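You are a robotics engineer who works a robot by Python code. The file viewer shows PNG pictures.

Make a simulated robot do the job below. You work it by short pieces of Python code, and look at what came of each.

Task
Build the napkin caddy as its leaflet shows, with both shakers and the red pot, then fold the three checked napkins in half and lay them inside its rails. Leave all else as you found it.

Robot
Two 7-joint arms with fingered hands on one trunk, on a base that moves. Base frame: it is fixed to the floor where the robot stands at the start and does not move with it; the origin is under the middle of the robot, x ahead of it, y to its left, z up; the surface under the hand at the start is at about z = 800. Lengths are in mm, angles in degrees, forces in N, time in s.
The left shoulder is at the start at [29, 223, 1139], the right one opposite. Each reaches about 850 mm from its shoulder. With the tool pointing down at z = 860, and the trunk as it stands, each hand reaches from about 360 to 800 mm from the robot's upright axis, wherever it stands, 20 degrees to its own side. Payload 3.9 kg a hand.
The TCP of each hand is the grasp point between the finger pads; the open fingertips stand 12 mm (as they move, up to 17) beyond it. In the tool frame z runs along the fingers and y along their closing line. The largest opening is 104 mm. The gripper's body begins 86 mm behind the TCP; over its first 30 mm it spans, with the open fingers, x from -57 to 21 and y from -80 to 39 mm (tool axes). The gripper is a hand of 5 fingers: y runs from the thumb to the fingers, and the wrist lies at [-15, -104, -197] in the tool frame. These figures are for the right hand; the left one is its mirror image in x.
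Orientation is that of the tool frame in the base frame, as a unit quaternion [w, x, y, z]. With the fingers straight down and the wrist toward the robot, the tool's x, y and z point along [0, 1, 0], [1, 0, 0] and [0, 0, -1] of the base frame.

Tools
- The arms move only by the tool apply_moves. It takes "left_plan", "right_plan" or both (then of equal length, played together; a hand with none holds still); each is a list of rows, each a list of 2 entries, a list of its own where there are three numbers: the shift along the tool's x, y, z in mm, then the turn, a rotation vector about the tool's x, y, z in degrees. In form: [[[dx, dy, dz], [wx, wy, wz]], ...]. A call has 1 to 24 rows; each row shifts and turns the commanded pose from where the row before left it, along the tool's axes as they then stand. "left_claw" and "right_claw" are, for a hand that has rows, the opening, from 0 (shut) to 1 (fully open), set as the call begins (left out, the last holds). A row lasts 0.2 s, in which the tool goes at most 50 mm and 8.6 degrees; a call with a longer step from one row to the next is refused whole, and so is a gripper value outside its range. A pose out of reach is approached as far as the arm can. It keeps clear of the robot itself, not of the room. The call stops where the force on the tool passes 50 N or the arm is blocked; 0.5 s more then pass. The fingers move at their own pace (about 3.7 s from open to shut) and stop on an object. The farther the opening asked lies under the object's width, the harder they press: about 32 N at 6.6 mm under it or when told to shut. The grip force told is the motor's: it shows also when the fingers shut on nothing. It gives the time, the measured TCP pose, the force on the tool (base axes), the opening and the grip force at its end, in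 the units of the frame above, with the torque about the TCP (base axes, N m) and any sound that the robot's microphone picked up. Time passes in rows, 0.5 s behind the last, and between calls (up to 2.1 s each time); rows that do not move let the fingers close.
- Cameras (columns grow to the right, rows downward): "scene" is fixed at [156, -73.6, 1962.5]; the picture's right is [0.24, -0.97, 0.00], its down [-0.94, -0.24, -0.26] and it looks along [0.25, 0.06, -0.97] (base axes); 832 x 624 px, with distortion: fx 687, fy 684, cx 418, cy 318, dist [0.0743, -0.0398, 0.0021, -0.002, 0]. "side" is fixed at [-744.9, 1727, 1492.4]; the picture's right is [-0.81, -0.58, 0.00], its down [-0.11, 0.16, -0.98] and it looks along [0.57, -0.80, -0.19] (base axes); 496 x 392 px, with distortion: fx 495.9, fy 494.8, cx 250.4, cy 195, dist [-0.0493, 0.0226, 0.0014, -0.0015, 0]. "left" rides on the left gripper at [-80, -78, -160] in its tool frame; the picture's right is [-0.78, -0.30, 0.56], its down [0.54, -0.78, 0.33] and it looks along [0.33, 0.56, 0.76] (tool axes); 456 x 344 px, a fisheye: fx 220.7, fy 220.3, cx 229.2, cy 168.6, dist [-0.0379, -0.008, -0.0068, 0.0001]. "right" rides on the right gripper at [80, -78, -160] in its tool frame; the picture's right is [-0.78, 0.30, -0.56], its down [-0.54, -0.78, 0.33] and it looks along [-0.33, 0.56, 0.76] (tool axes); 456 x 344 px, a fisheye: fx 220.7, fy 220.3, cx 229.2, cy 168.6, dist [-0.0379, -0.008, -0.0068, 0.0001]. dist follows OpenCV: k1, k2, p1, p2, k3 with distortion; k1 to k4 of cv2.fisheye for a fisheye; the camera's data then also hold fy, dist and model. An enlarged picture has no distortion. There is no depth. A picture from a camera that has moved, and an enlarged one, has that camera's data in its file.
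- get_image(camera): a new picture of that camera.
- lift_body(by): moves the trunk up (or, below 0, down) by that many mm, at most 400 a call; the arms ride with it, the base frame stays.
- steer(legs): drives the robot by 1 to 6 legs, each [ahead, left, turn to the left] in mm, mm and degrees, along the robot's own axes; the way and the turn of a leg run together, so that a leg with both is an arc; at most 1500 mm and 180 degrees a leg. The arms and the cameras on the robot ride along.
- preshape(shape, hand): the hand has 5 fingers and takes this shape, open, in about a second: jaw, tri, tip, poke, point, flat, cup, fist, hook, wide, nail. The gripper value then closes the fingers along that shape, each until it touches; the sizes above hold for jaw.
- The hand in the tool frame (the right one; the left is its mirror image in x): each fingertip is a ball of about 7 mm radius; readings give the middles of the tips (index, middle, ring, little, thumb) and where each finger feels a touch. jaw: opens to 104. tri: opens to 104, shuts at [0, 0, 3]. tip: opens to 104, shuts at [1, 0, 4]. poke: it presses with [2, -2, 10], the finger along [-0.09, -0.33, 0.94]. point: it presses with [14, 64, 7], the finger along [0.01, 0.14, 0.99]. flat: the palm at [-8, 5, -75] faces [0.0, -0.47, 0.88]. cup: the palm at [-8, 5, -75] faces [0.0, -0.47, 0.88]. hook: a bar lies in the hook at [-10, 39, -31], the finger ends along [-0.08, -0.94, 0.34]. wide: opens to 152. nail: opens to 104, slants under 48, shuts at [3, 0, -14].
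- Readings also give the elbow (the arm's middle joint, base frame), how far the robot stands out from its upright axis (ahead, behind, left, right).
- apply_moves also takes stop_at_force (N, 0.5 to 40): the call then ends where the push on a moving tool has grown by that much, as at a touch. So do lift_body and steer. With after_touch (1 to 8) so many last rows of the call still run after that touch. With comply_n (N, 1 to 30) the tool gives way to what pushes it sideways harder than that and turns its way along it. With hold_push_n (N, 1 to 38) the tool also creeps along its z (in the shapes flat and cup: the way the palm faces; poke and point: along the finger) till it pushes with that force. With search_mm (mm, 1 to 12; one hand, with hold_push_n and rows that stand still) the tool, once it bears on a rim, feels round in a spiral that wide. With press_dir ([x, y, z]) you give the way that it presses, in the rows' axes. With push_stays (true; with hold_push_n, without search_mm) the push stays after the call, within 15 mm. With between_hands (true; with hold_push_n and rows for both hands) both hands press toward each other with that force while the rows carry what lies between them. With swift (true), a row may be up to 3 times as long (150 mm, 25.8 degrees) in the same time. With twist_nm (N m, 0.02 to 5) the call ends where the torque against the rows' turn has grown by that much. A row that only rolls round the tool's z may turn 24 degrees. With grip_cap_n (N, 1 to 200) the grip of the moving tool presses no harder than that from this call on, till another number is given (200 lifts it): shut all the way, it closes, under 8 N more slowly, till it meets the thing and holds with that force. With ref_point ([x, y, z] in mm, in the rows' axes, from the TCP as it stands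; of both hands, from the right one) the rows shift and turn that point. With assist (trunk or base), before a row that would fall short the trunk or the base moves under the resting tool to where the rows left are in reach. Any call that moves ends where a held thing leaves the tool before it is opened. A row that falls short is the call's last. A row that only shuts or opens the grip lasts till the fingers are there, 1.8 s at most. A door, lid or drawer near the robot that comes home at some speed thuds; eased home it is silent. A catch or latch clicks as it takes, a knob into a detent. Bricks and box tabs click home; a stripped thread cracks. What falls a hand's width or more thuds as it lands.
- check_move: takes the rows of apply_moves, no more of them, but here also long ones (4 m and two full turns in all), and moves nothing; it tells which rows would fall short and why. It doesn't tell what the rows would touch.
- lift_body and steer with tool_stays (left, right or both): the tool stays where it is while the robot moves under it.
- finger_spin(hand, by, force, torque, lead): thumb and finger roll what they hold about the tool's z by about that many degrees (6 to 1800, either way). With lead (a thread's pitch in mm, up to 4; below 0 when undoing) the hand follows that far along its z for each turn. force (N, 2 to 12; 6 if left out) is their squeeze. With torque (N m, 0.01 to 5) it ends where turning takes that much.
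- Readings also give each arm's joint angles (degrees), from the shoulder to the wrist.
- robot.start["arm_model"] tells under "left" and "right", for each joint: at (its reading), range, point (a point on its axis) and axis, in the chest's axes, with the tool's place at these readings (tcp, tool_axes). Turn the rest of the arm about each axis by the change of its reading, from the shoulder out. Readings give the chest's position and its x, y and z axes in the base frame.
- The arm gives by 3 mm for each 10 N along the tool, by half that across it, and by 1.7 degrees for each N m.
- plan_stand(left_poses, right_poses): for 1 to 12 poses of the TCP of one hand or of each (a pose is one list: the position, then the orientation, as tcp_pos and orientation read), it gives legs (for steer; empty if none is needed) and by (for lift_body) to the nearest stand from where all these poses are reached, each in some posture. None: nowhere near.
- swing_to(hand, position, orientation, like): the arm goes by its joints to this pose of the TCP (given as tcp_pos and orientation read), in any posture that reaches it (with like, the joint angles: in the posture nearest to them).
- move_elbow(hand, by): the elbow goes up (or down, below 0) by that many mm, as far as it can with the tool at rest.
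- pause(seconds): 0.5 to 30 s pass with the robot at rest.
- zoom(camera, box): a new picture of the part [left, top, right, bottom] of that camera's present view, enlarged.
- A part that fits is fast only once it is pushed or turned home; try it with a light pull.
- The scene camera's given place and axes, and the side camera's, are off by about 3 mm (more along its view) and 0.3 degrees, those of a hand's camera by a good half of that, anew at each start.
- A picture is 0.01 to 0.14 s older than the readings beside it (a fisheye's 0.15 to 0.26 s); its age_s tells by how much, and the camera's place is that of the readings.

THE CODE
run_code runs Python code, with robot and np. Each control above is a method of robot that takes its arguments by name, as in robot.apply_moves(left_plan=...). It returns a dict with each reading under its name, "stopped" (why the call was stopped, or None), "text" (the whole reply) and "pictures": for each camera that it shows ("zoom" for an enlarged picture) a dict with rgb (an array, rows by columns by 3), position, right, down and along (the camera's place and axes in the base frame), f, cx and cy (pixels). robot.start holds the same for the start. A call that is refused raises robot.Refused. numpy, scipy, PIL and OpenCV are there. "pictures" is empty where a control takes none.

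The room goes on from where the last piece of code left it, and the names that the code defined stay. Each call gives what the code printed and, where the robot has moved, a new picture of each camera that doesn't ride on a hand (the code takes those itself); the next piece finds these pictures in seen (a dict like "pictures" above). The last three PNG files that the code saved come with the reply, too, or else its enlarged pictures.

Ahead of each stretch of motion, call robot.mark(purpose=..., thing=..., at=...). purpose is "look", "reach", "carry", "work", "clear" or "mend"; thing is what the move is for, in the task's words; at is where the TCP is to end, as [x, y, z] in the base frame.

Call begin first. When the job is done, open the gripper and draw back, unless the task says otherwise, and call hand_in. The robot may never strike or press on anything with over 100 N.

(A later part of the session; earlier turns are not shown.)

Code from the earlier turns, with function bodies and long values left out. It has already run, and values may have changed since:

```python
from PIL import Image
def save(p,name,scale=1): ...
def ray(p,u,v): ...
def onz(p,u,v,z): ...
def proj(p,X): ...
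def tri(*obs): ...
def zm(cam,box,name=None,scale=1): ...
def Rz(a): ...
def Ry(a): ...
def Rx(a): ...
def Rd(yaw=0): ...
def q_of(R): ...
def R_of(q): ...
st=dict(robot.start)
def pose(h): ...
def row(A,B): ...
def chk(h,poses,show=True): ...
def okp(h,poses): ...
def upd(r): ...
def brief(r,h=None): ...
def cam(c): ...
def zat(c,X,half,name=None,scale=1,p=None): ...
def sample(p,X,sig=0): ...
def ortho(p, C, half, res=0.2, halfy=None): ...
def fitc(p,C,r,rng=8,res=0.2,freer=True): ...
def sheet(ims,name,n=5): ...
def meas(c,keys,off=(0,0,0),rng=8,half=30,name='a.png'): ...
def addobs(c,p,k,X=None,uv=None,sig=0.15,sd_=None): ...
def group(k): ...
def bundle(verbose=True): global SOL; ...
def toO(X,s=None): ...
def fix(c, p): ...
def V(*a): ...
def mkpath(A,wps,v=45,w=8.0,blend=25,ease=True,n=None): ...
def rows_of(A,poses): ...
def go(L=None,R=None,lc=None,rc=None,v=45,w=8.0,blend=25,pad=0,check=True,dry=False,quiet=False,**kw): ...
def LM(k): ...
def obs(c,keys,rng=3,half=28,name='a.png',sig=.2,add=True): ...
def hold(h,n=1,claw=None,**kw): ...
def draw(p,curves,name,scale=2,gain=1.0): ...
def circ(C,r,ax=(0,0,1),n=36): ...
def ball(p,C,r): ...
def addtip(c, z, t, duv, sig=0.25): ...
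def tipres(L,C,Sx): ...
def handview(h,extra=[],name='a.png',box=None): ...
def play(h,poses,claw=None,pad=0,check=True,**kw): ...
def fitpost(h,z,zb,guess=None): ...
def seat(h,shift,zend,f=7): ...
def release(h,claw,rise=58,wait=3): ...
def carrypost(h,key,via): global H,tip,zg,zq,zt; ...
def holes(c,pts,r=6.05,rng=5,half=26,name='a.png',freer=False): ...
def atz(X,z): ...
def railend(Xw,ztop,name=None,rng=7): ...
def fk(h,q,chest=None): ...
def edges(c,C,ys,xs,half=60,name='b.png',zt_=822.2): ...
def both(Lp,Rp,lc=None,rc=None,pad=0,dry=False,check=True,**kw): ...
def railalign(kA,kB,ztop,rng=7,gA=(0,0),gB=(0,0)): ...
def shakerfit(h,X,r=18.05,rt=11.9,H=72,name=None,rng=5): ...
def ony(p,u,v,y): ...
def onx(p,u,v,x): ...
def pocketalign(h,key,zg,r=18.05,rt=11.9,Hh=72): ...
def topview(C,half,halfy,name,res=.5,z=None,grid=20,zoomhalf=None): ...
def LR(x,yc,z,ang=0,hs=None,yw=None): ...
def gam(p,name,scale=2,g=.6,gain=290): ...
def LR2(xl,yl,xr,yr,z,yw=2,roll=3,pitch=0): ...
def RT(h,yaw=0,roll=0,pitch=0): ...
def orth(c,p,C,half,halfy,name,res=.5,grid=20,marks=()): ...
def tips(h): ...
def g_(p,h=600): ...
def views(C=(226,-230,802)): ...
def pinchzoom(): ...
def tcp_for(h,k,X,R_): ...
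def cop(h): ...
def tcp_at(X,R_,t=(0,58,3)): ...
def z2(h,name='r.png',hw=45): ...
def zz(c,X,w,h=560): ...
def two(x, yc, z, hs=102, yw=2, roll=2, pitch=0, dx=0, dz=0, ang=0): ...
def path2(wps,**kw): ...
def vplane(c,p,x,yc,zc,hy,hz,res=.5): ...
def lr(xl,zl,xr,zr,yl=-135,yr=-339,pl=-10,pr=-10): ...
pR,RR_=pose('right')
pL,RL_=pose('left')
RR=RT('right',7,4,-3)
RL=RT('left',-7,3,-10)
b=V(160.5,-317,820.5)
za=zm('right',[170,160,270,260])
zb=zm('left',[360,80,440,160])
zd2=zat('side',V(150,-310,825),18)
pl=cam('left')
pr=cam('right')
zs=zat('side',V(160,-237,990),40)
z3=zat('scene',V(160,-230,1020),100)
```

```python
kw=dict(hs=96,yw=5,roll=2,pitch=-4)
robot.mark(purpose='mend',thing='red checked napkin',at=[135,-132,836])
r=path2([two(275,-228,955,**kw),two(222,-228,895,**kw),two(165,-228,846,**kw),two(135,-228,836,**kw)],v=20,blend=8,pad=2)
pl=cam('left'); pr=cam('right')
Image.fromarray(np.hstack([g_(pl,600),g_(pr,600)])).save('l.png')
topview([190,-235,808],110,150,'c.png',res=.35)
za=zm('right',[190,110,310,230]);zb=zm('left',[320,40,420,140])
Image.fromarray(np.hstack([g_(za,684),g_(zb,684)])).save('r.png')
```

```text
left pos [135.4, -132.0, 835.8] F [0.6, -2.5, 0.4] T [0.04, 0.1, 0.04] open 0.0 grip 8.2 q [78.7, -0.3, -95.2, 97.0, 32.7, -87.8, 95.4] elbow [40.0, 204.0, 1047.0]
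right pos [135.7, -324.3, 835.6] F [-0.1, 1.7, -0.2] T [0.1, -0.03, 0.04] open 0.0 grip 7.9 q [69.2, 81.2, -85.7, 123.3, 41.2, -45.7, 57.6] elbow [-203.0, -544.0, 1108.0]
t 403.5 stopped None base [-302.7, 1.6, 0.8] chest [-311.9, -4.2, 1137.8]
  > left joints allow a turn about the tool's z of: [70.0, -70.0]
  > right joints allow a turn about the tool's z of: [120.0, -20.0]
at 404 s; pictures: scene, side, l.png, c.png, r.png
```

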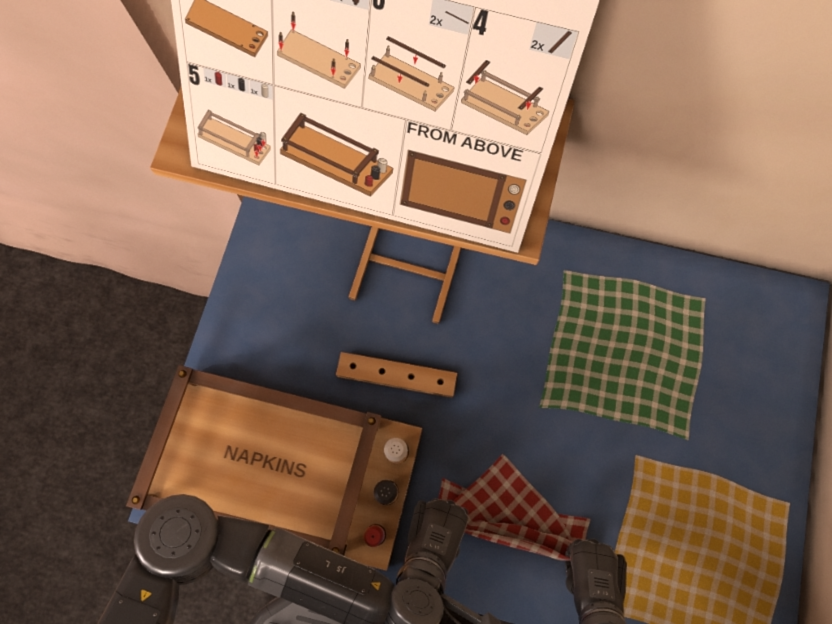

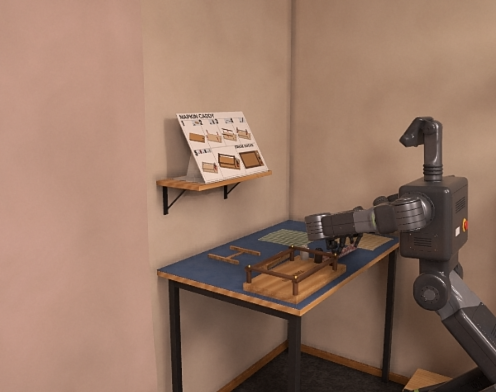

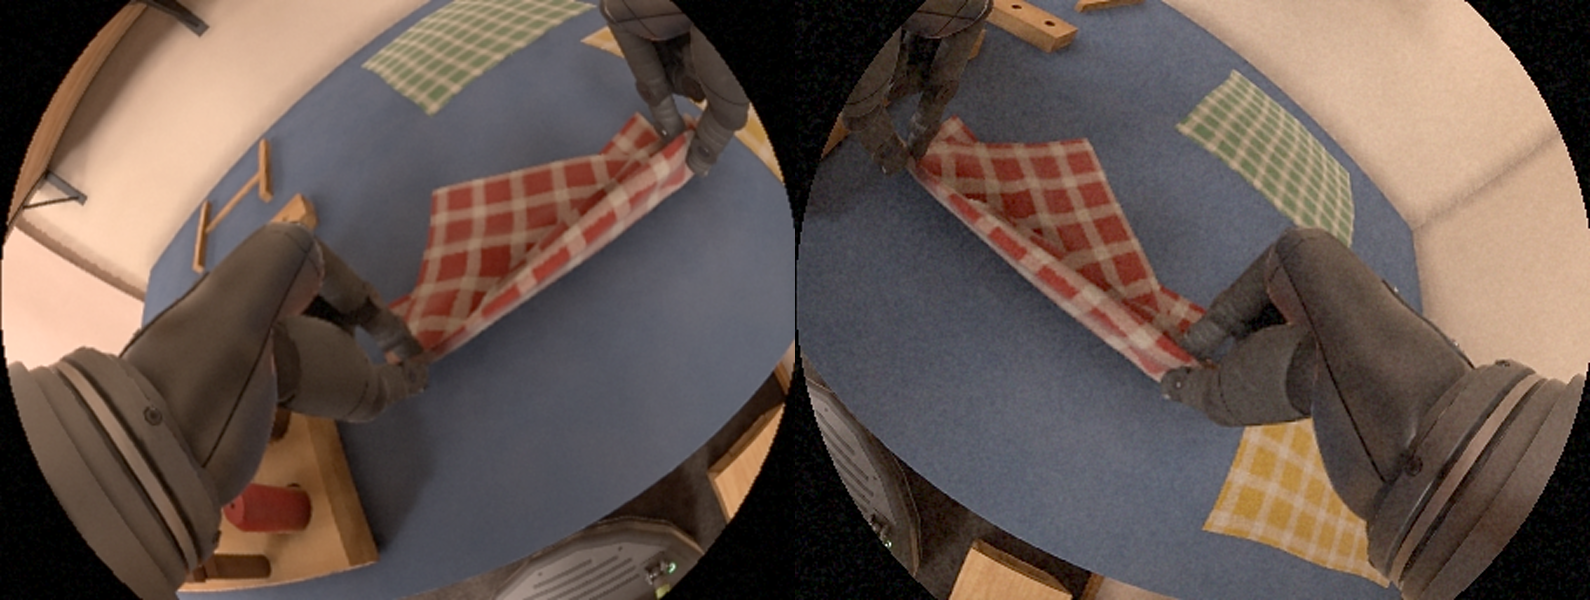

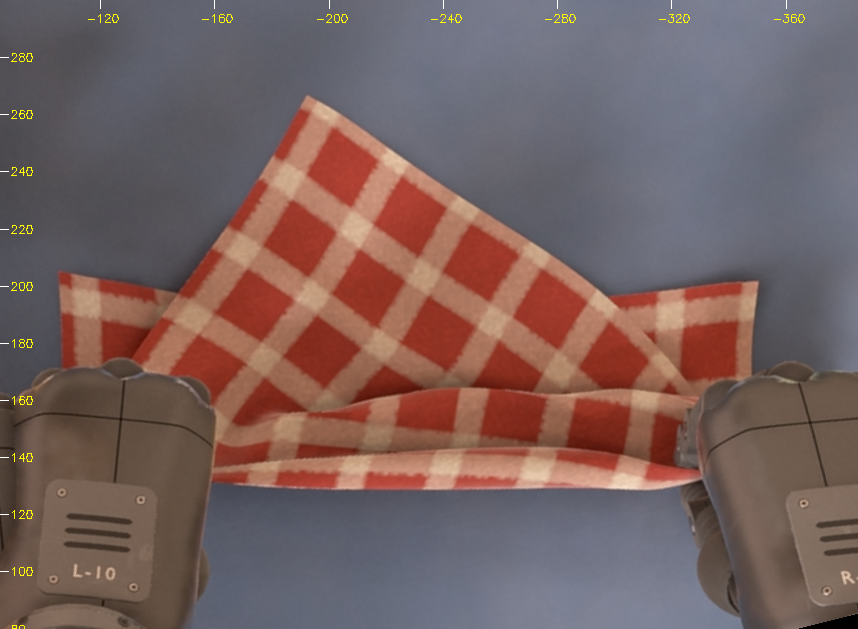

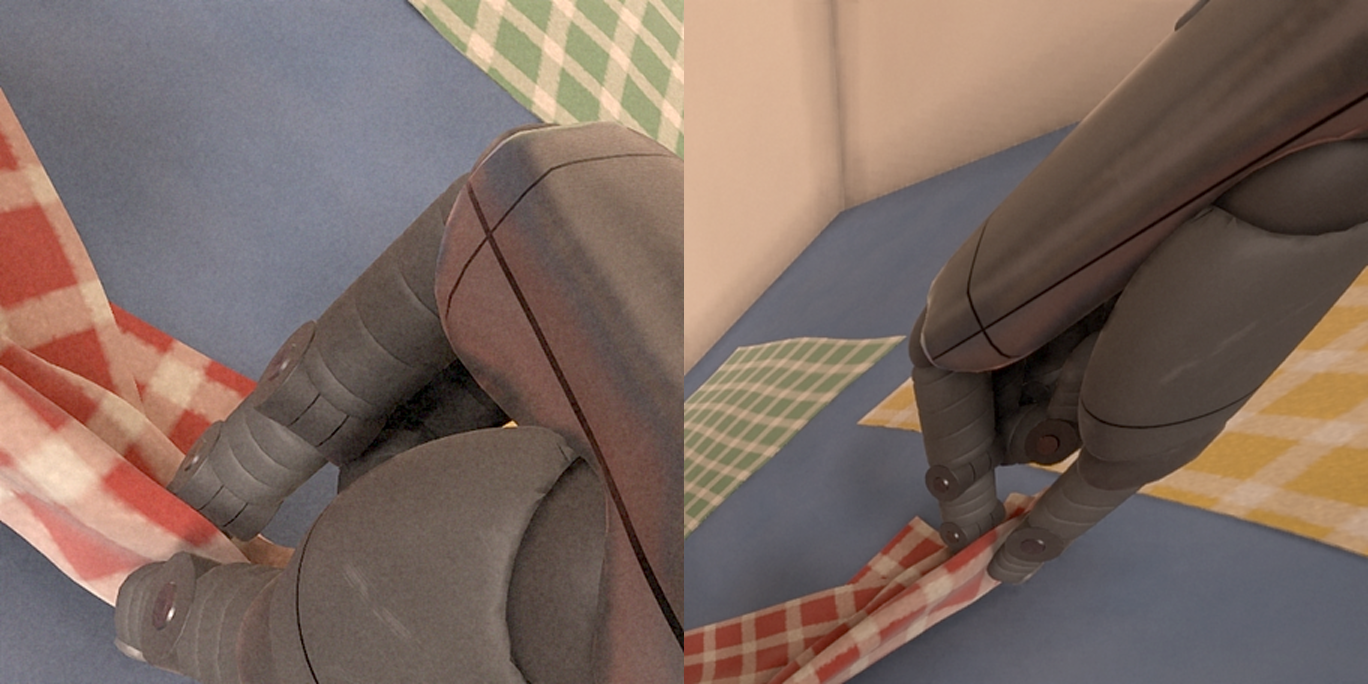

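```python
pR,RR_=pose('right');pL,RL_=pose('left')
robot.mark(purpose='mend',thing='red checked napkin',at=[205,-345,885])
r=play('right',[(pR+V(0,4,-4),RR_),(pR+V(0,4,-8),RR_)])
r=hold('right',1,claw=.35)
RR=RT('right',25,6,0)
r=go(R=[(pR+V(2,0,40),RR_),(V(215,-385,885),RR)],rc=1,v=25,pad=2)
zs=zat('scene',V(160,-315,815),48);Image.fromarray(g_(zs,760)).save('c.png')
pr=cam('right');za=zz('right',V(150,-335,815),45);zb=zz('left',V(150,-335,815),30)
Image.fromarray(np.hstack([g_(za,684),g_(zb,684)])).save('r.png')
Image.fromarray(np.hstack([g_(cam('left'),600),g_(pr,600)])).save('l.png')
```

```text
right pos [136.6, -321.5, 827.7] F [-0.3, -0.3, -0.2] T [0.12, -0.05, 0.05] open 0.0 grip 7.8 q [68.2, 80.2, -86.0, 122.8, 39.4, -45.5, 58.9] elbow [-198.9, -543.0, 1104.0]
t 404.2 stopped None base [-302.7, 1.6, 0.8] chest [-312.0, -4.1, 1137.8]
  > right joints allow a turn about the tool's z of: [120.0, -20.0]
[[1.9, 5.5, 3.4], [-8.9, -2.3, -58.8], [-24.9, -4.6, -65.1], [-37.3, -5.0, -70.8], [-0.6, -8.3, 4.1]]
right pos [136.5, -321.3, 828.0] F [-0.3, -0.6, -0.2] T [0.11, -0.05, 0.05] open 36.2 grip 0.2 q [68.2, 80.3, -86.0, 122.8, 39.4, -45.5, 59.0] elbow [-198.9, -543.0, 1104.0]
t 405.6 stopped None base [-302.7, 1.6, 0.8] chest [-312.0, -4.2, 1137.8]
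  > right joints allow a turn about the tool's z of: [120.0, -20.0]
[[1.0, 25.5, 4.4], [-9.0, -3.1, -46.9], [-25.0, -7.0, -56.4], [-37.4, -8.1, -61.0], [-0.4, -27.7, 3.2]]
right pos [214.6, -384.7, 884.6] F [-0.1, -0.5, 0.1] T [0.08, 0.0, 0.03] open 98.3 grip 0.1 q [80.0, 73.6, -82.1, 91.0, 97.8, -48.8, -9.9] elbow [-159.0, -532.0, 1112.0]
t 408.1 stopped None base [-302.7, 1.6, 0.8] chest [-311.7, -4.4, 1138.5]
  > right joints allow a turn about the tool's z of: [200.0, -100.0]
at 408 s; pictures: scene, side, c.png, r.png, l.png
```

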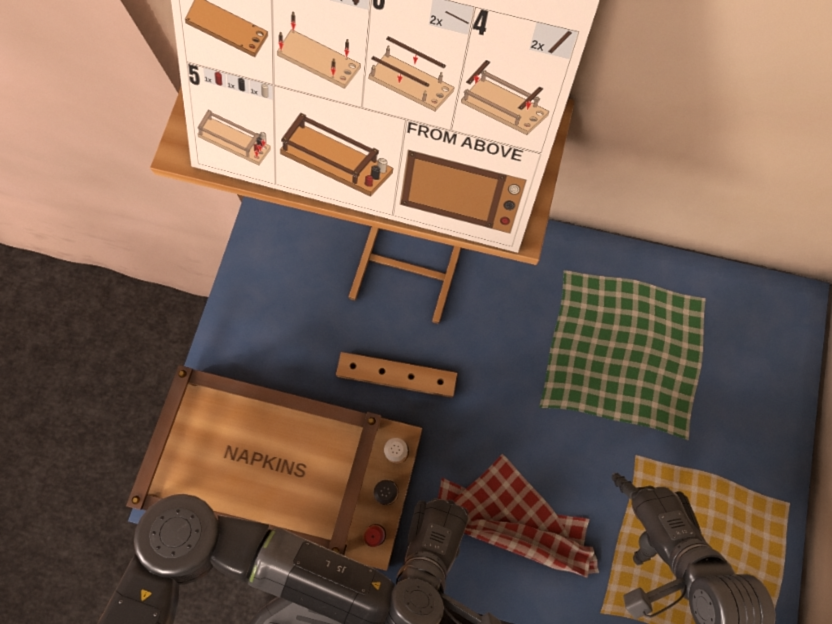

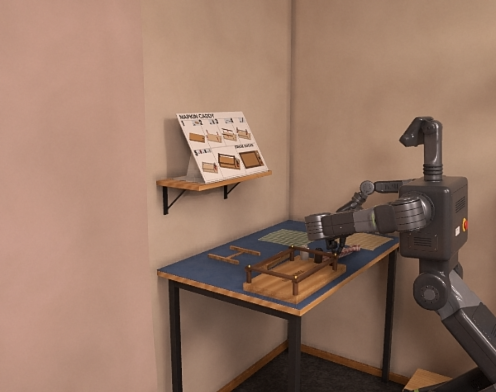

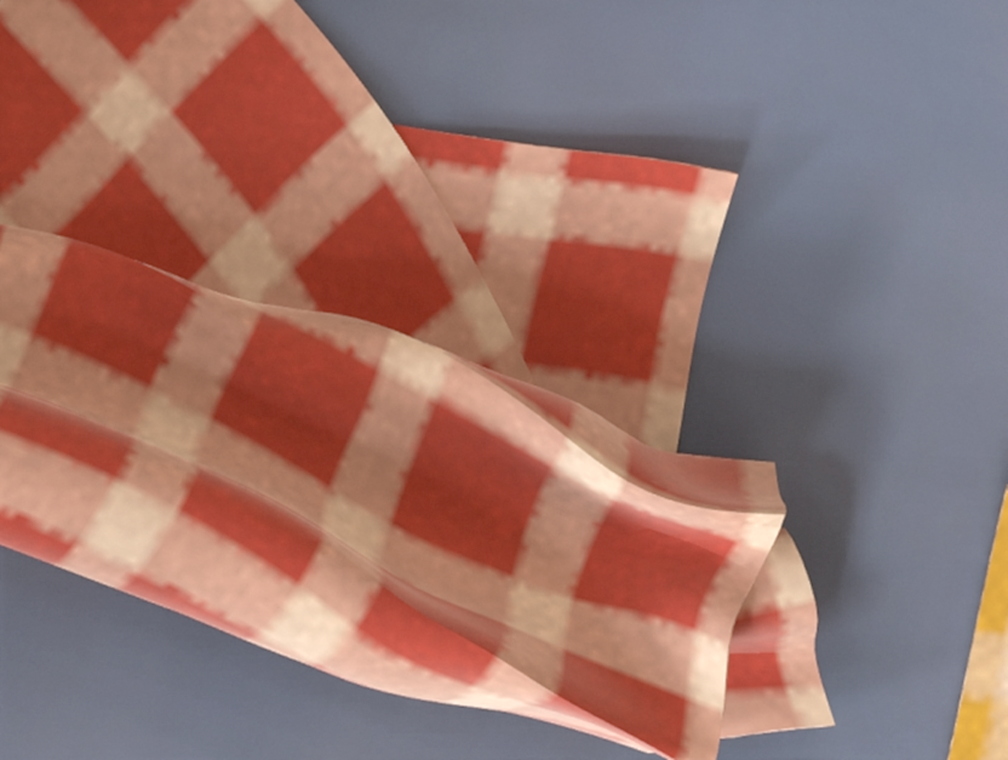

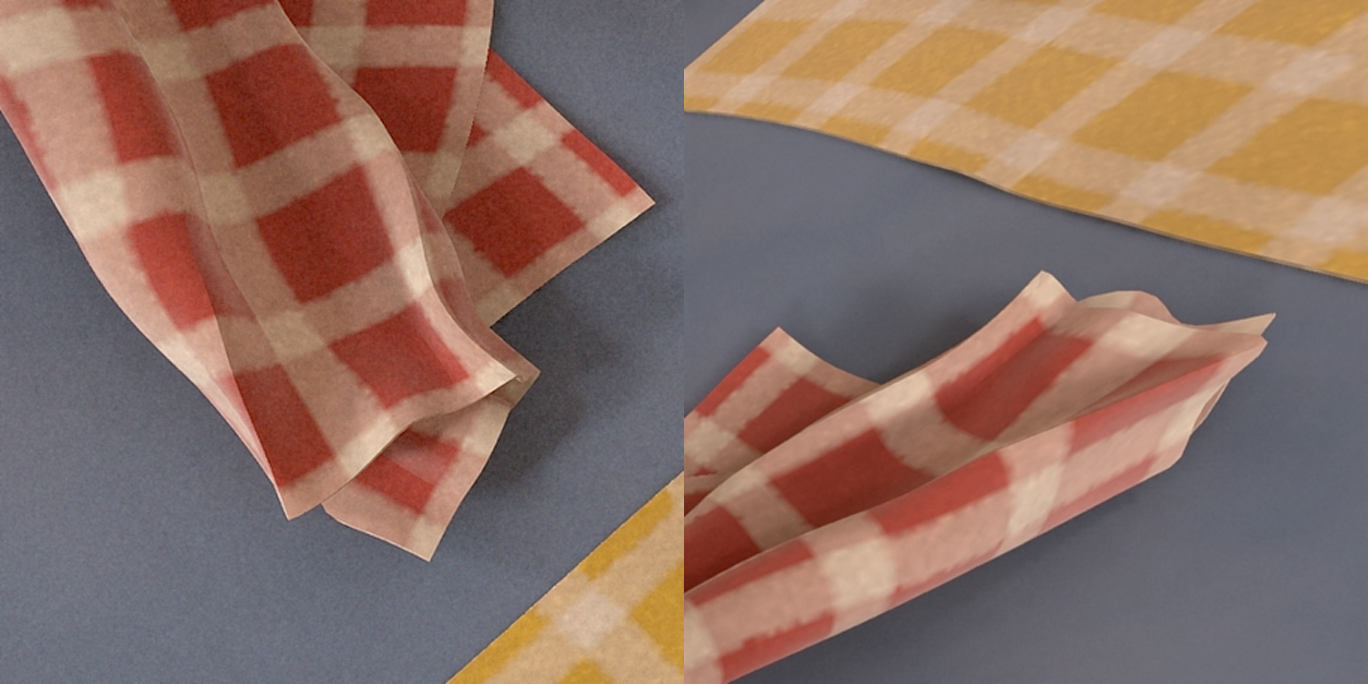

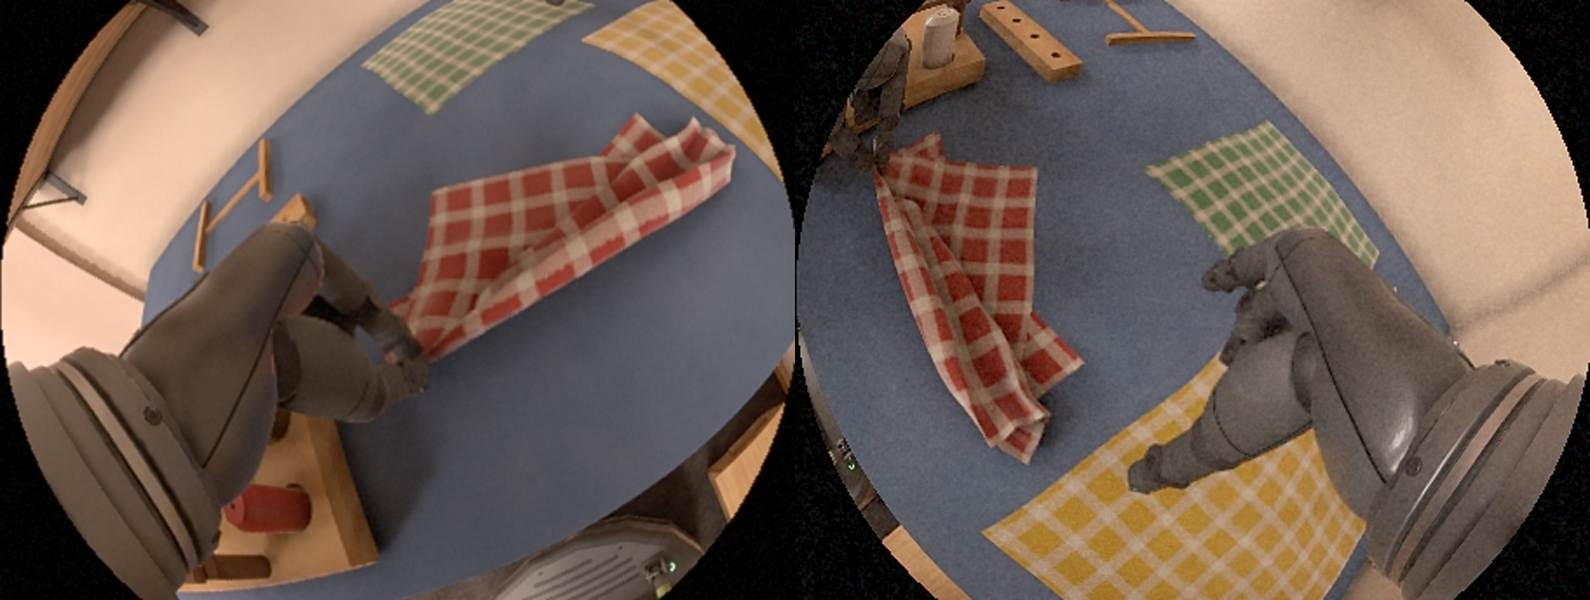

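```python
fs=fix('scene',zs);fa=fix('right',za);fb=fix('left',zb)
k=760/zs['rgb'].shape[0]
print('corner',tri((fs,835/k,725/k),(fa,430/1.5,561/1.5),(fb,592/1.5,314/1.5)))
print('pleat2 end',tri((fs,785/k,513/k),(fa,515/1.5,378/1.5),(fb,360/1.5,271/1.5)))
print('near corner',tri((fs,738/k,175/k),(fa,655/1.5,204/1.5),(fb,95/1.5,327/1.5)))
print('crest end',tri((fa,288/1.5,519/1.5),(fb,583/1.5,342/1.5)))
print('edge stripe4',tri((fs,712/k,680/k),(fa,372/1.5,440/1.5),(fb,445/1.5,328/1.5)))
print('side edge of patch',tri((fs,815/k,610/k),(fa,487/1.5,460/1.5),(fb,455/1.5,292/1.5)))
print('pleat2 low',tri((fs,775/k,463/k),(fa,540/1.5,372/1.5)))
za2=zz('right',V(140,-355,818),22);zs2=zat('scene',V(140,-345,815),28);zd=zat('side',V(150,-330,820),16)
Image.fromarray(g_(za2,900)).save('r.png');Image.fromarray(g_(zs2,700)).save('c.png');Image.fromarray(g_(zd,600)).save('l.png')
```

```text
corner (array([ 125. , -376.7,  811.1]), [0.9, 0.8, 0.2])
pleat2 end (array([ 152.7, -360.4,  825.1]), [1.1, 1.0, 0.4])
near corner (array([ 200. , -349.4,  805.1]), [0.4, 0.4, 0.2])
crest end (array([ 112.7, -354.7,  829.1]), [0.3, 0.3])
edge stripe4 (array([ 128.7, -352.6,  828.2]), [0.8, 0.8, 1.6])
side edge of patch (array([ 141. , -369. ,  817.2]), [0.2, 0.4, 0.2])
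pleat2 low (array([ 160. , -363. ,  801.6]), [0.5, 0.5])
at 408 s; pictures: r.png, c.png, l.png
```

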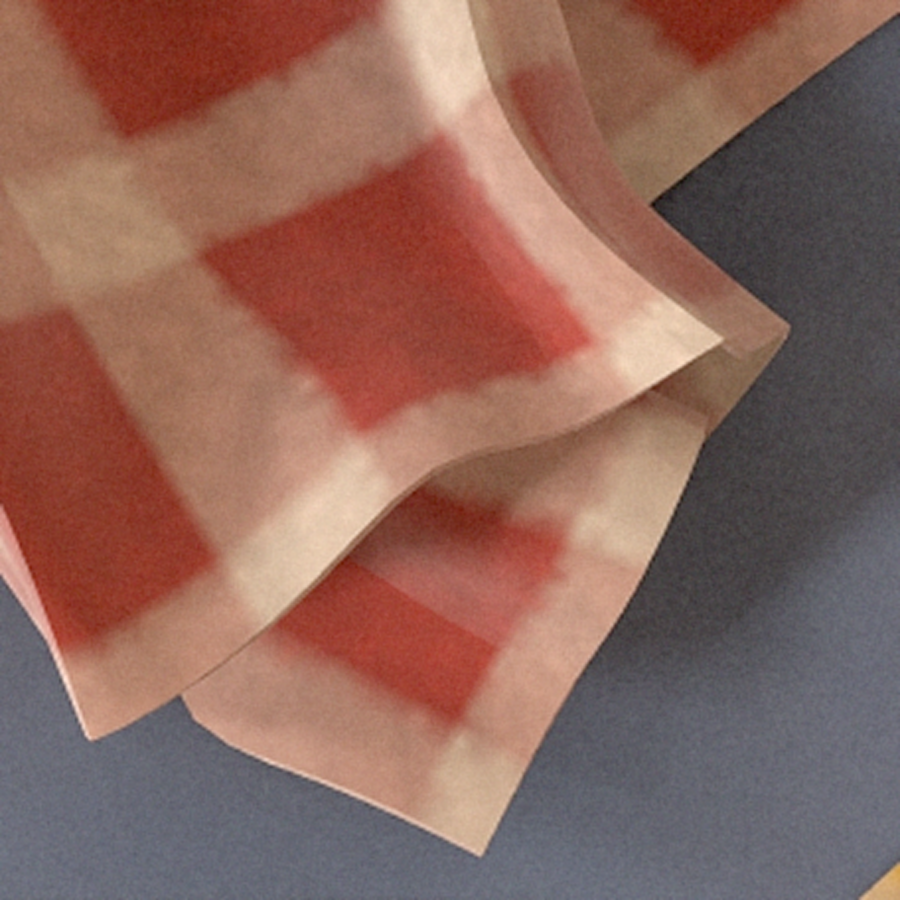

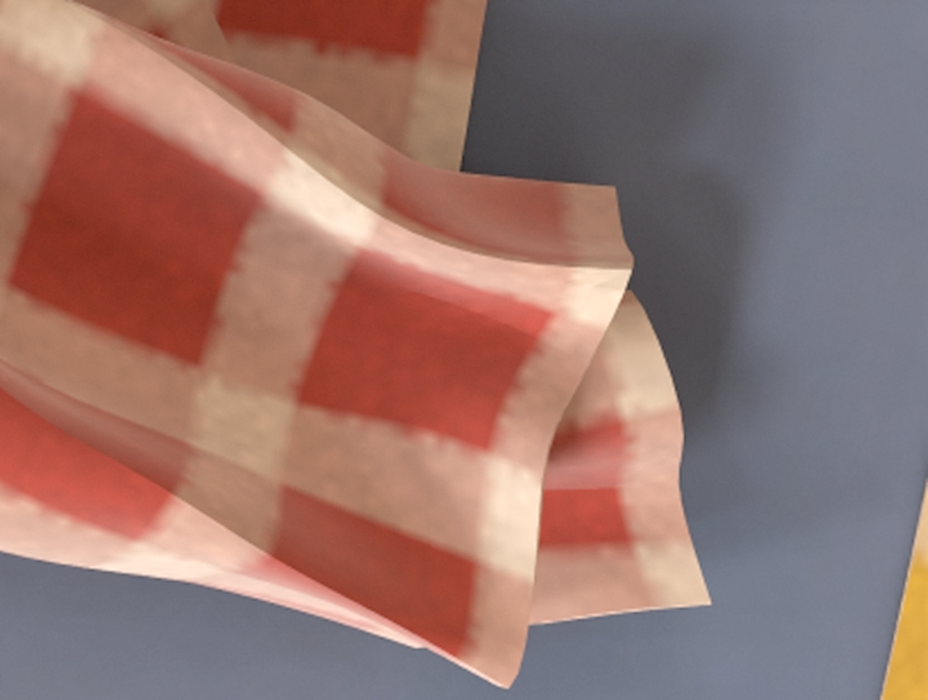

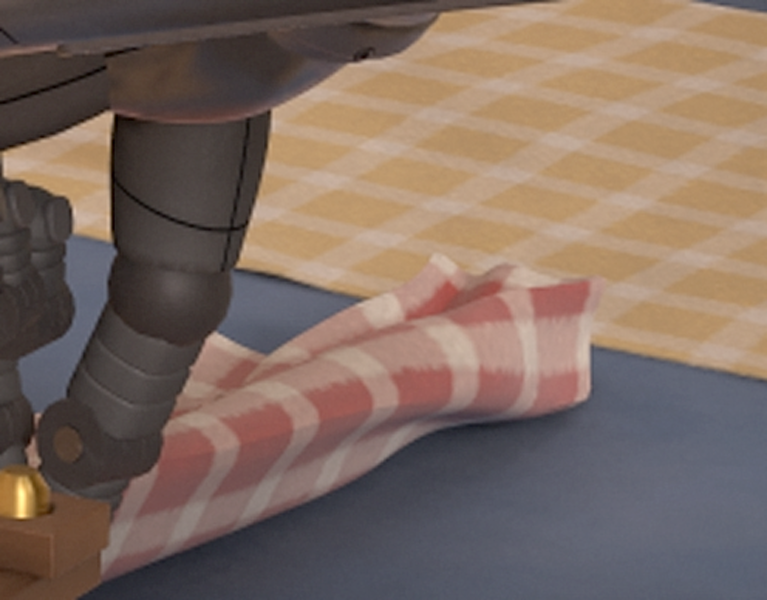

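```python
RR=RT('right',8,12,9)
IXr=st['right_fingertips'][0];print(IXr)
b0=tcp_at([133.5,-364.5,826],RR,IXr); b1=b0+V(0,0,-15)
pL,RL_=pose('left')
print(b0,np.linalg.norm(pL+RL_@V(-80,-78,-160)-b1-RR@V(80,-78,-160)))
robot.mark(purpose='mend',thing='red checked napkin',at=list(np.round(b1)))
r=go(R=[(b0+V(6,-8,30),RR),(b0,RR)],v=28,blend=8,pad=2)
print(np.round(tips('right'),1))
za=zz('right',V(135,-362,815),32);zb=zz('left',V(135,-362,815),22)
Image.fromarray(np.hstack([g_(za,684),g_(zb,684)])).save('r.png')
```

```text
[-0.1, 57.6, 1.2]
[  77.63 -374.39  835.99] 142.99804112549236
right pos [77.0, -374.8, 836.0] F [0.0, 0.2, 0.2] T [-0.02, 0.01, 0.0] open 98.3 grip 0.0 q [71.4, 91.0, -86.1, 115.9, 83.5, -43.2, 20.9] elbow [-253.0, -552.0, 1132.0]
t 409.9 stopped None base [-302.7, 1.6, 0.8] chest [-312.5, -4.5, 1138.5]
  > right joints allow a turn about the tool's z of: [150.0, -180.0]
[[ 132.9 -365.   825.8]
 [  83.9 -392.3  880. ]
 [  18.9 -384.3  843.5]]
at 410 s; pictures: scene, side, r.png
```

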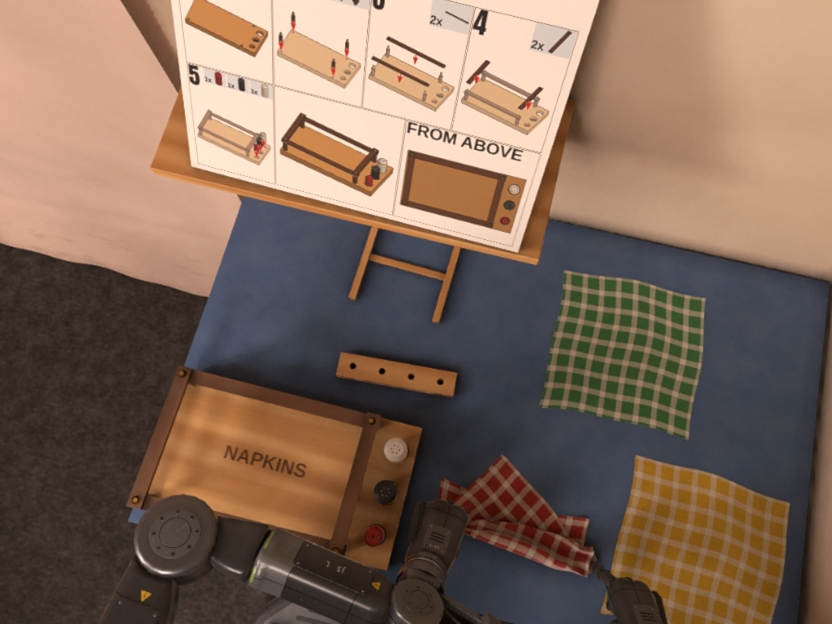

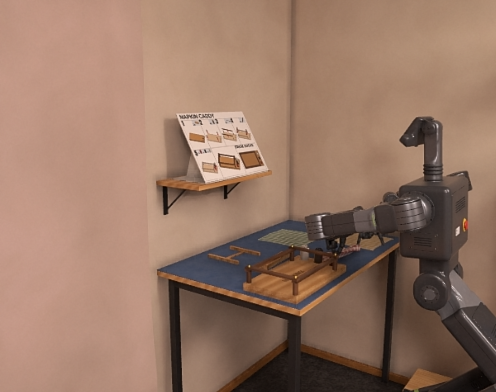

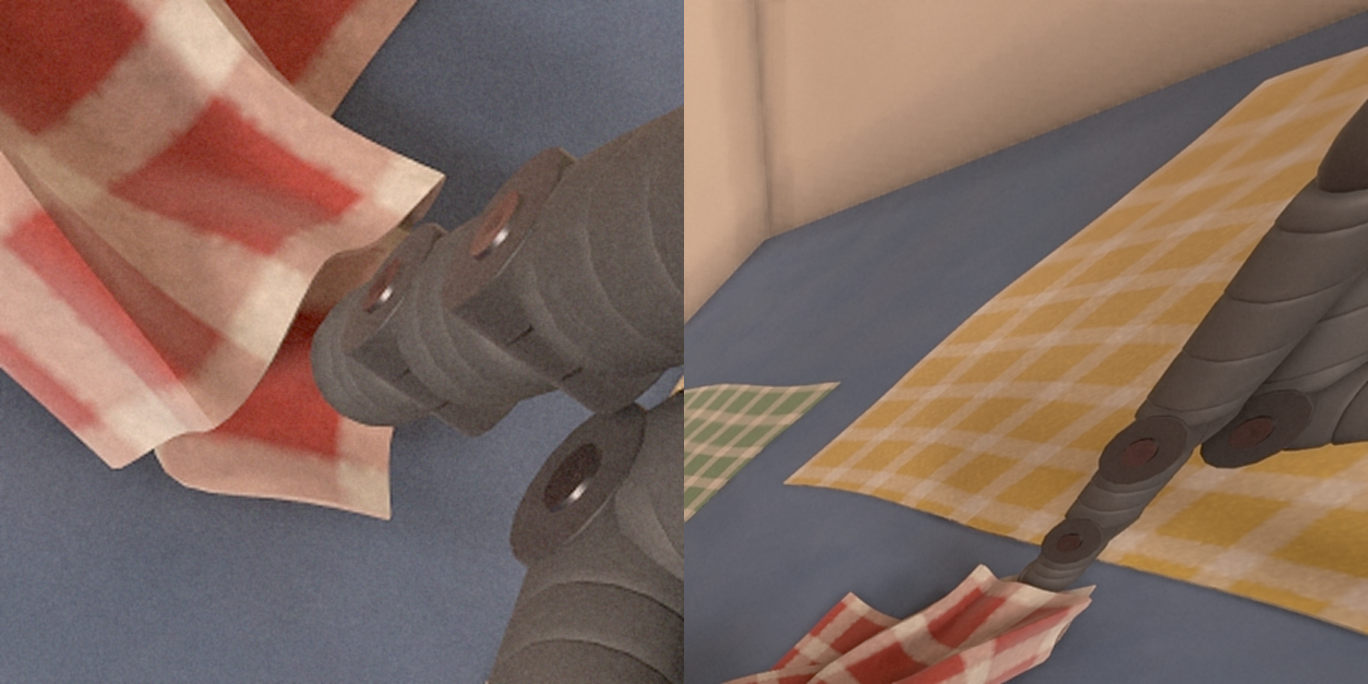

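```python
pR,RR_=pose('right')
r=play('right',[(pR+V(-.5,1,-z),RR_) for z in (5,11,15,16.5)])
r=hold('right',3,hold_push_n=6)
print(np.round(tips('right'),1))
za=zz('right',V(135,-362,810),40);i1=g_(za,600)
pL,RL_=pose('left')
robot.mark(purpose='mend',thing='red checked napkin',at=[135,-112,876])
r=play('left',[(pL+V(0,y,z),RL_) for y,z in ((0,8),(1,18),(4,28),(9,35),(14,39),(18,41))],pad=2,stop_at_force=2.5)
za=zz('right',V(135,-352,810),50)
Image.fromarray(np.hstack([i1,g_(za,600)])).save('r.png')
Image.fromarray(np.hstack([g_(cam('left'),600),g_(cam('right'),600)])).save('l.png')
topview([170,-250,808],110,160,'c.png',res=.35)
```

```text
right pos [77.0, -374.0, 820.1] F [0.2, 0.1, 0.2] T [0.02, 0.03, 0.02] open 98.6 grip 0.1 q [69.8, 90.0, -87.2, 115.0, 81.8, -40.6, 21.5] elbow [-249.0, -552.0, 1129.0]
t 411.0 stopped None base [-302.7, 1.6, 0.8] chest [-312.4, -4.4, 1138.5]
  > right joints allow a turn about the tool's z of: [150.0, -180.0]
[[-0.1, 59.1, 2.1], [-9.0, -3.1, -46.9], [-25.0, -7.0, -56.4], [-37.4, -8.1, -61.0], [0.1, -59.3, 1.8]]
right pos [76.2, -373.3, 818.1] F [-0.6, -0.8, 5.7] T [0.05, -0.28, -0.04] open 98.6 grip 0.0 q [69.3, 90.2, -87.5, 115.3, 80.8, -39.5, 22.2] elbow [-249.0, -552.0, 1129.0]
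t 411.8 stopped None base [-302.7, 1.6, 0.7] chest [-313.3, -4.1, 1138.6]
  > right joints allow a turn about the tool's z of: [150.0, -180.0]
[[-0.1, 59.1, 2.1], [-9.0, -3.1, -46.9], [-25.0, -7.0, -56.4], [-37.4, -8.1, -61.0], [0.1, -59.3, 1.8]]
[[ 133.5 -363.1  807.5]
 [  82.6 -390.9  862.1]
 [  18.  -382.8  825. ]]
left pos [134.9, -113.9, 877.5] F [0.4, -0.8, 0.0] T [0.07, 0.06, 0.05] open 0.0 grip 8.1 q [82.6, 2.9, -91.8, 102.4, 37.0, -91.0, 94.1] elbow [46.0, 222.0, 1070.0]
t 414.7 stopped None base [-302.7, 1.6, 0.8] chest [-312.6, -4.1, 1138.0]
  > left joints allow a turn about the tool's z of: [190.0, -100.0]
[[-2.8, 5.3, 4.8], [8.7, -3.2, -59.2], [24.9, -4.0, -65.1], [36.9, -5.1, -70.5], [0.6, -7.6, 4.0]]
at 419 s; pictures: scene, side, r.png, l.png, c.png
```

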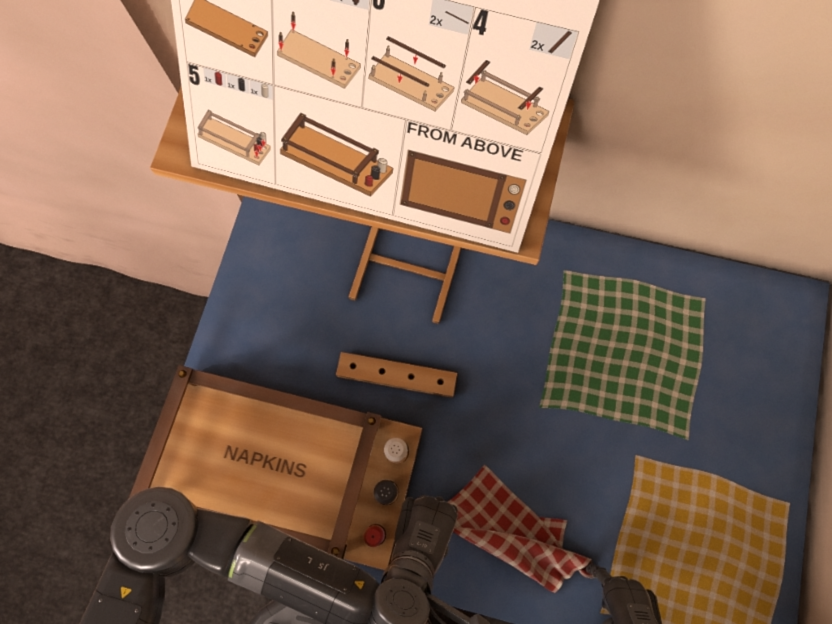

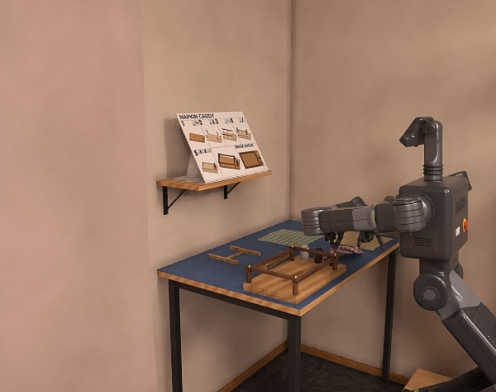

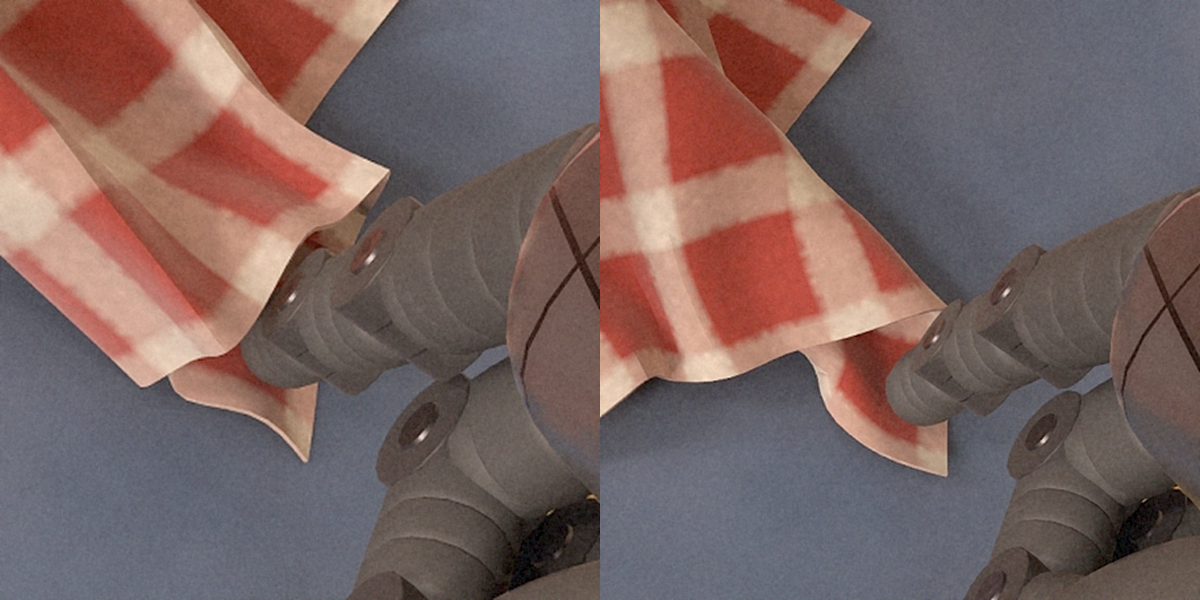

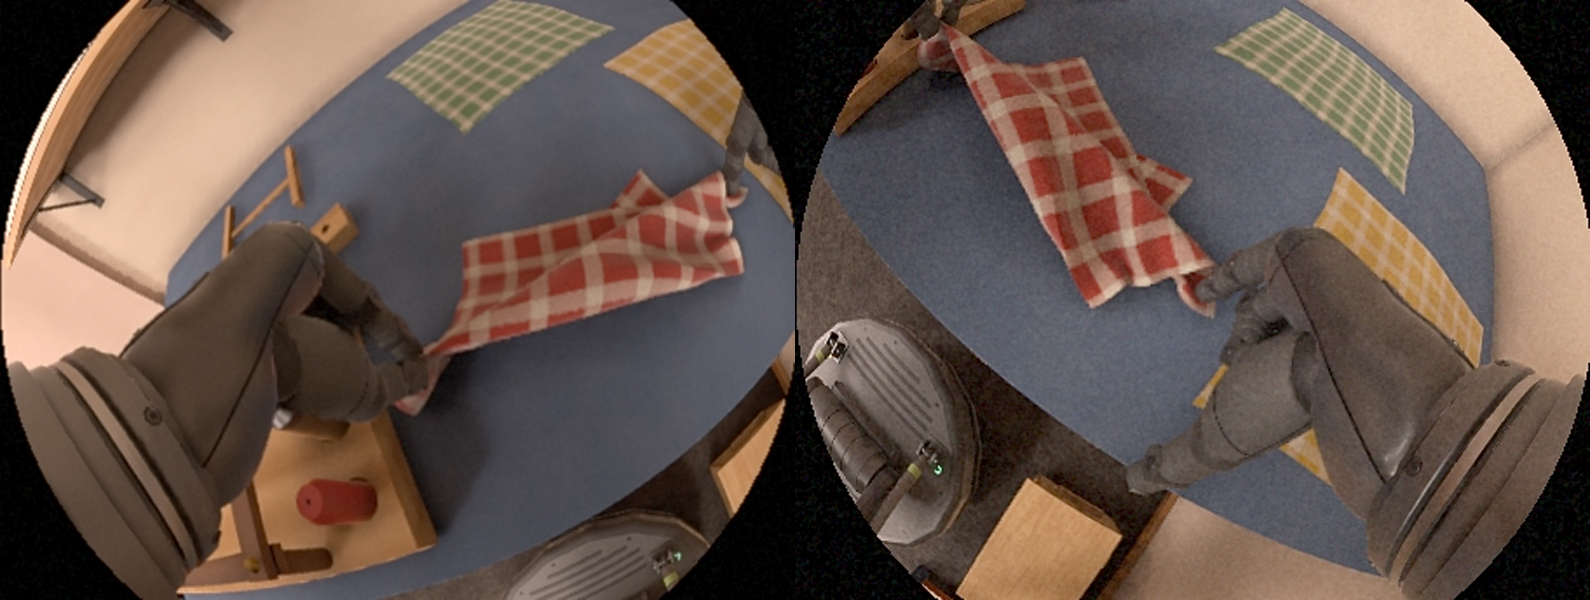

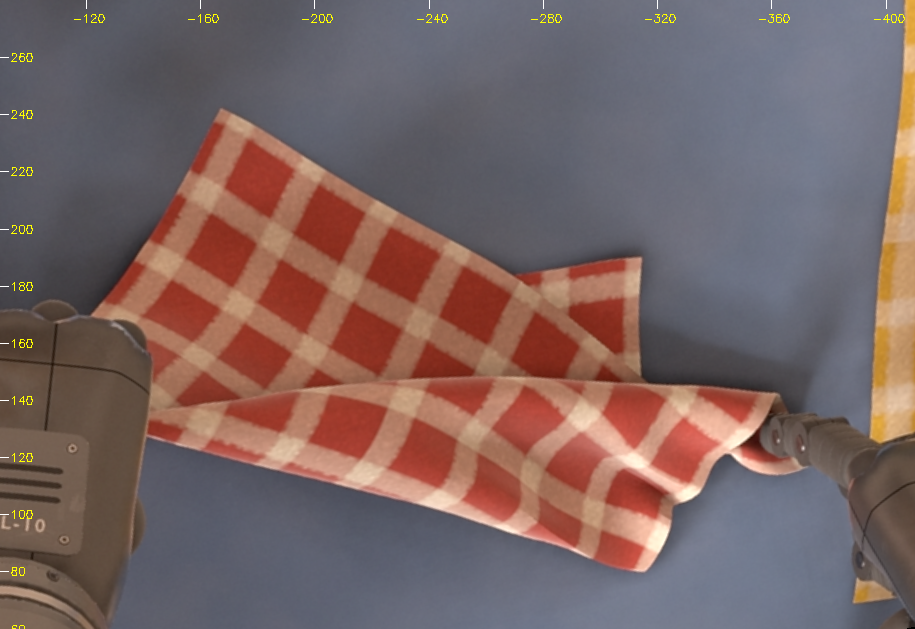

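```python
zs=zat('scene',V(125,-300,815),50);Image.fromarray(g_(zs,800)).save('c.png')
za=zz('right',V(110,-315,815),55);zb=zz('left',V(110,-315,815),38)
Image.fromarray(np.hstack([g_(za,684),g_(zb,684)])).save('r.png')
zd=zat('side',V(120,-270,830),26);Image.fromarray(g_(zd,600)).save('l.png')
```

```text
at 425 s; pictures: c.png, r.png, l.png
```

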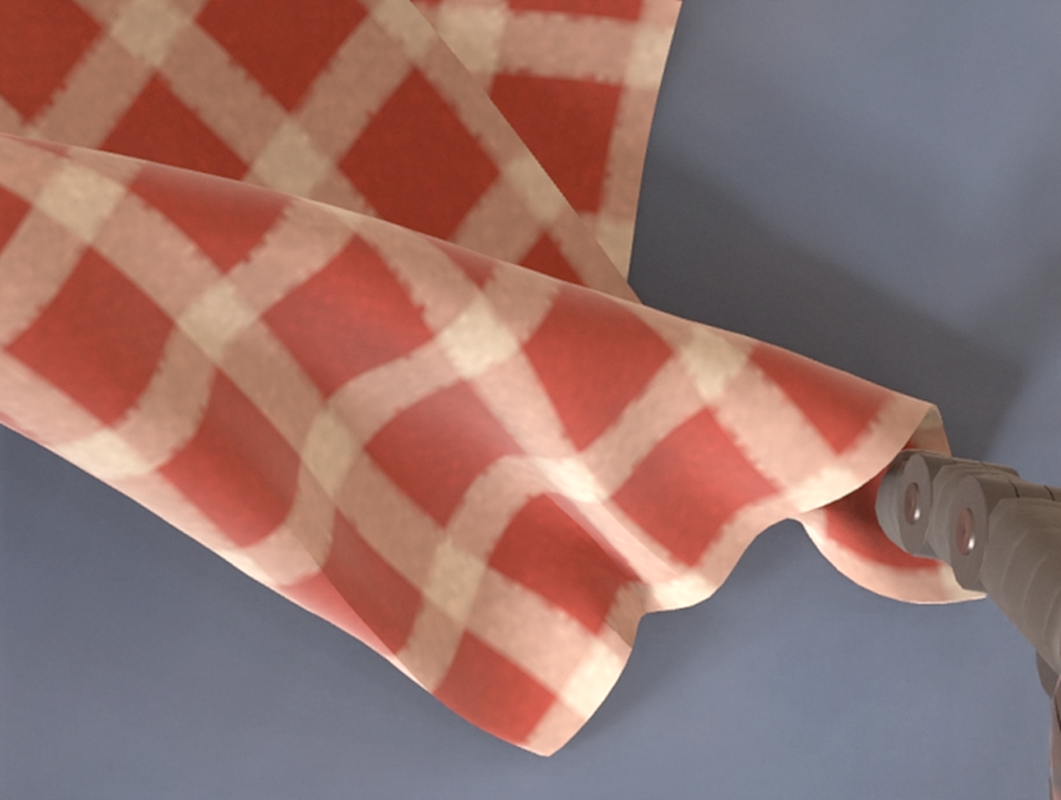

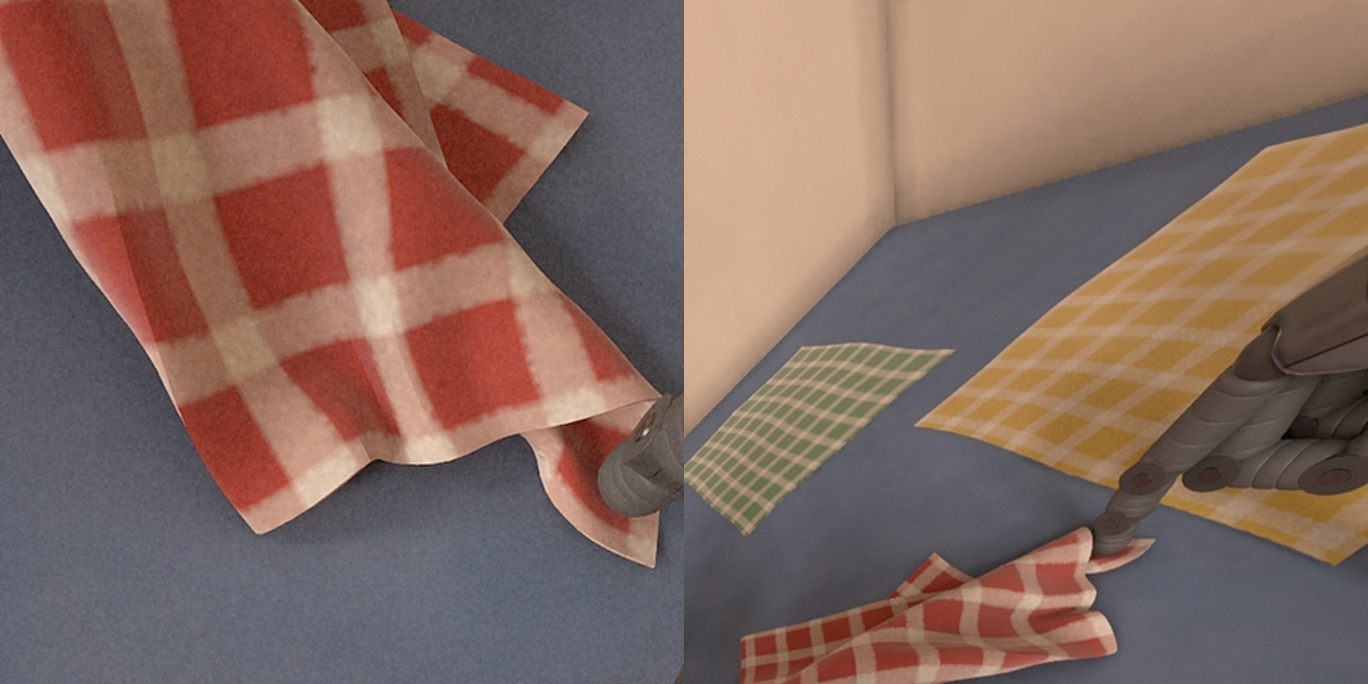

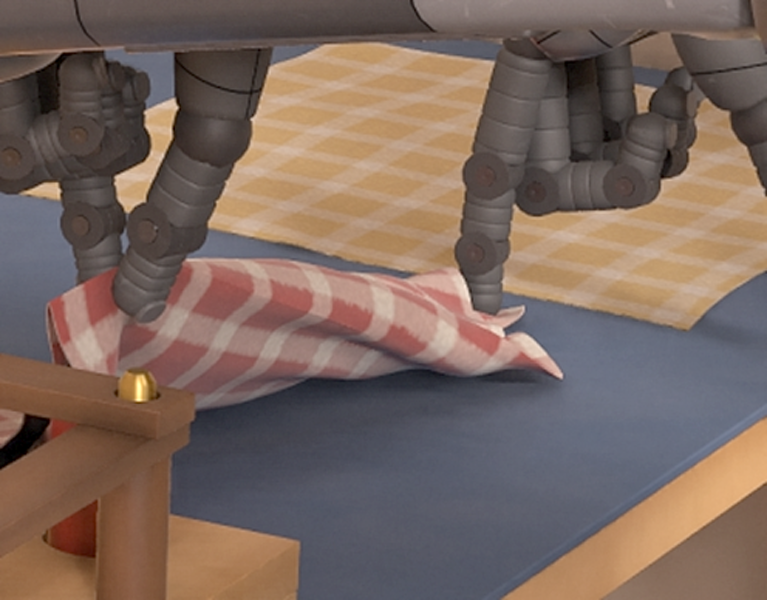

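```python
pR,RR_=pose('right')
RR=RT('right',-8,4,-18)
robot.mark(purpose='reach',thing='red checked napkin',at=[92,-300,862])
r=go(R=[(pR+V(0,-3,30),RR_)],v=18,quiet=True)
r=go(R=[(V(92,-322,868),RR)],rc=.3,v=12,w=4,pad=4)
zs=zat('scene',V(115,-280,815),50);Image.fromarray(g_(zs,800)).save('c.png')
za=zz('right',V(100,-290,815),55);zb=zz('left',V(100,-290,815),38)
Image.fromarray(np.hstack([g_(za,684),g_(zb,684)])).save('r.png')
zd=zat('side',V(110,-270,830),26);Image.fromarray(g_(zd,600)).save('l.png')
```

```text
right pos [91.7, -321.9, 868.3] F [-0.5, -0.8, -0.4] T [0.11, -0.1, 0.09] open 29.0 grip 0.2 q [66.6, 89.0, -91.9, 140.9, 7.1, -56.9, 94.1] elbow [-244.0, -551.0, 1123.0]
t 430.5 stopped None base [-302.7, 1.6, 0.8] chest [-312.5, -4.0, 1138.0]
  > right joints allow a turn about the tool's z of: [90.0, -30.0]
at 431 s; pictures: scene, side, c.png, r.png, l.png
```

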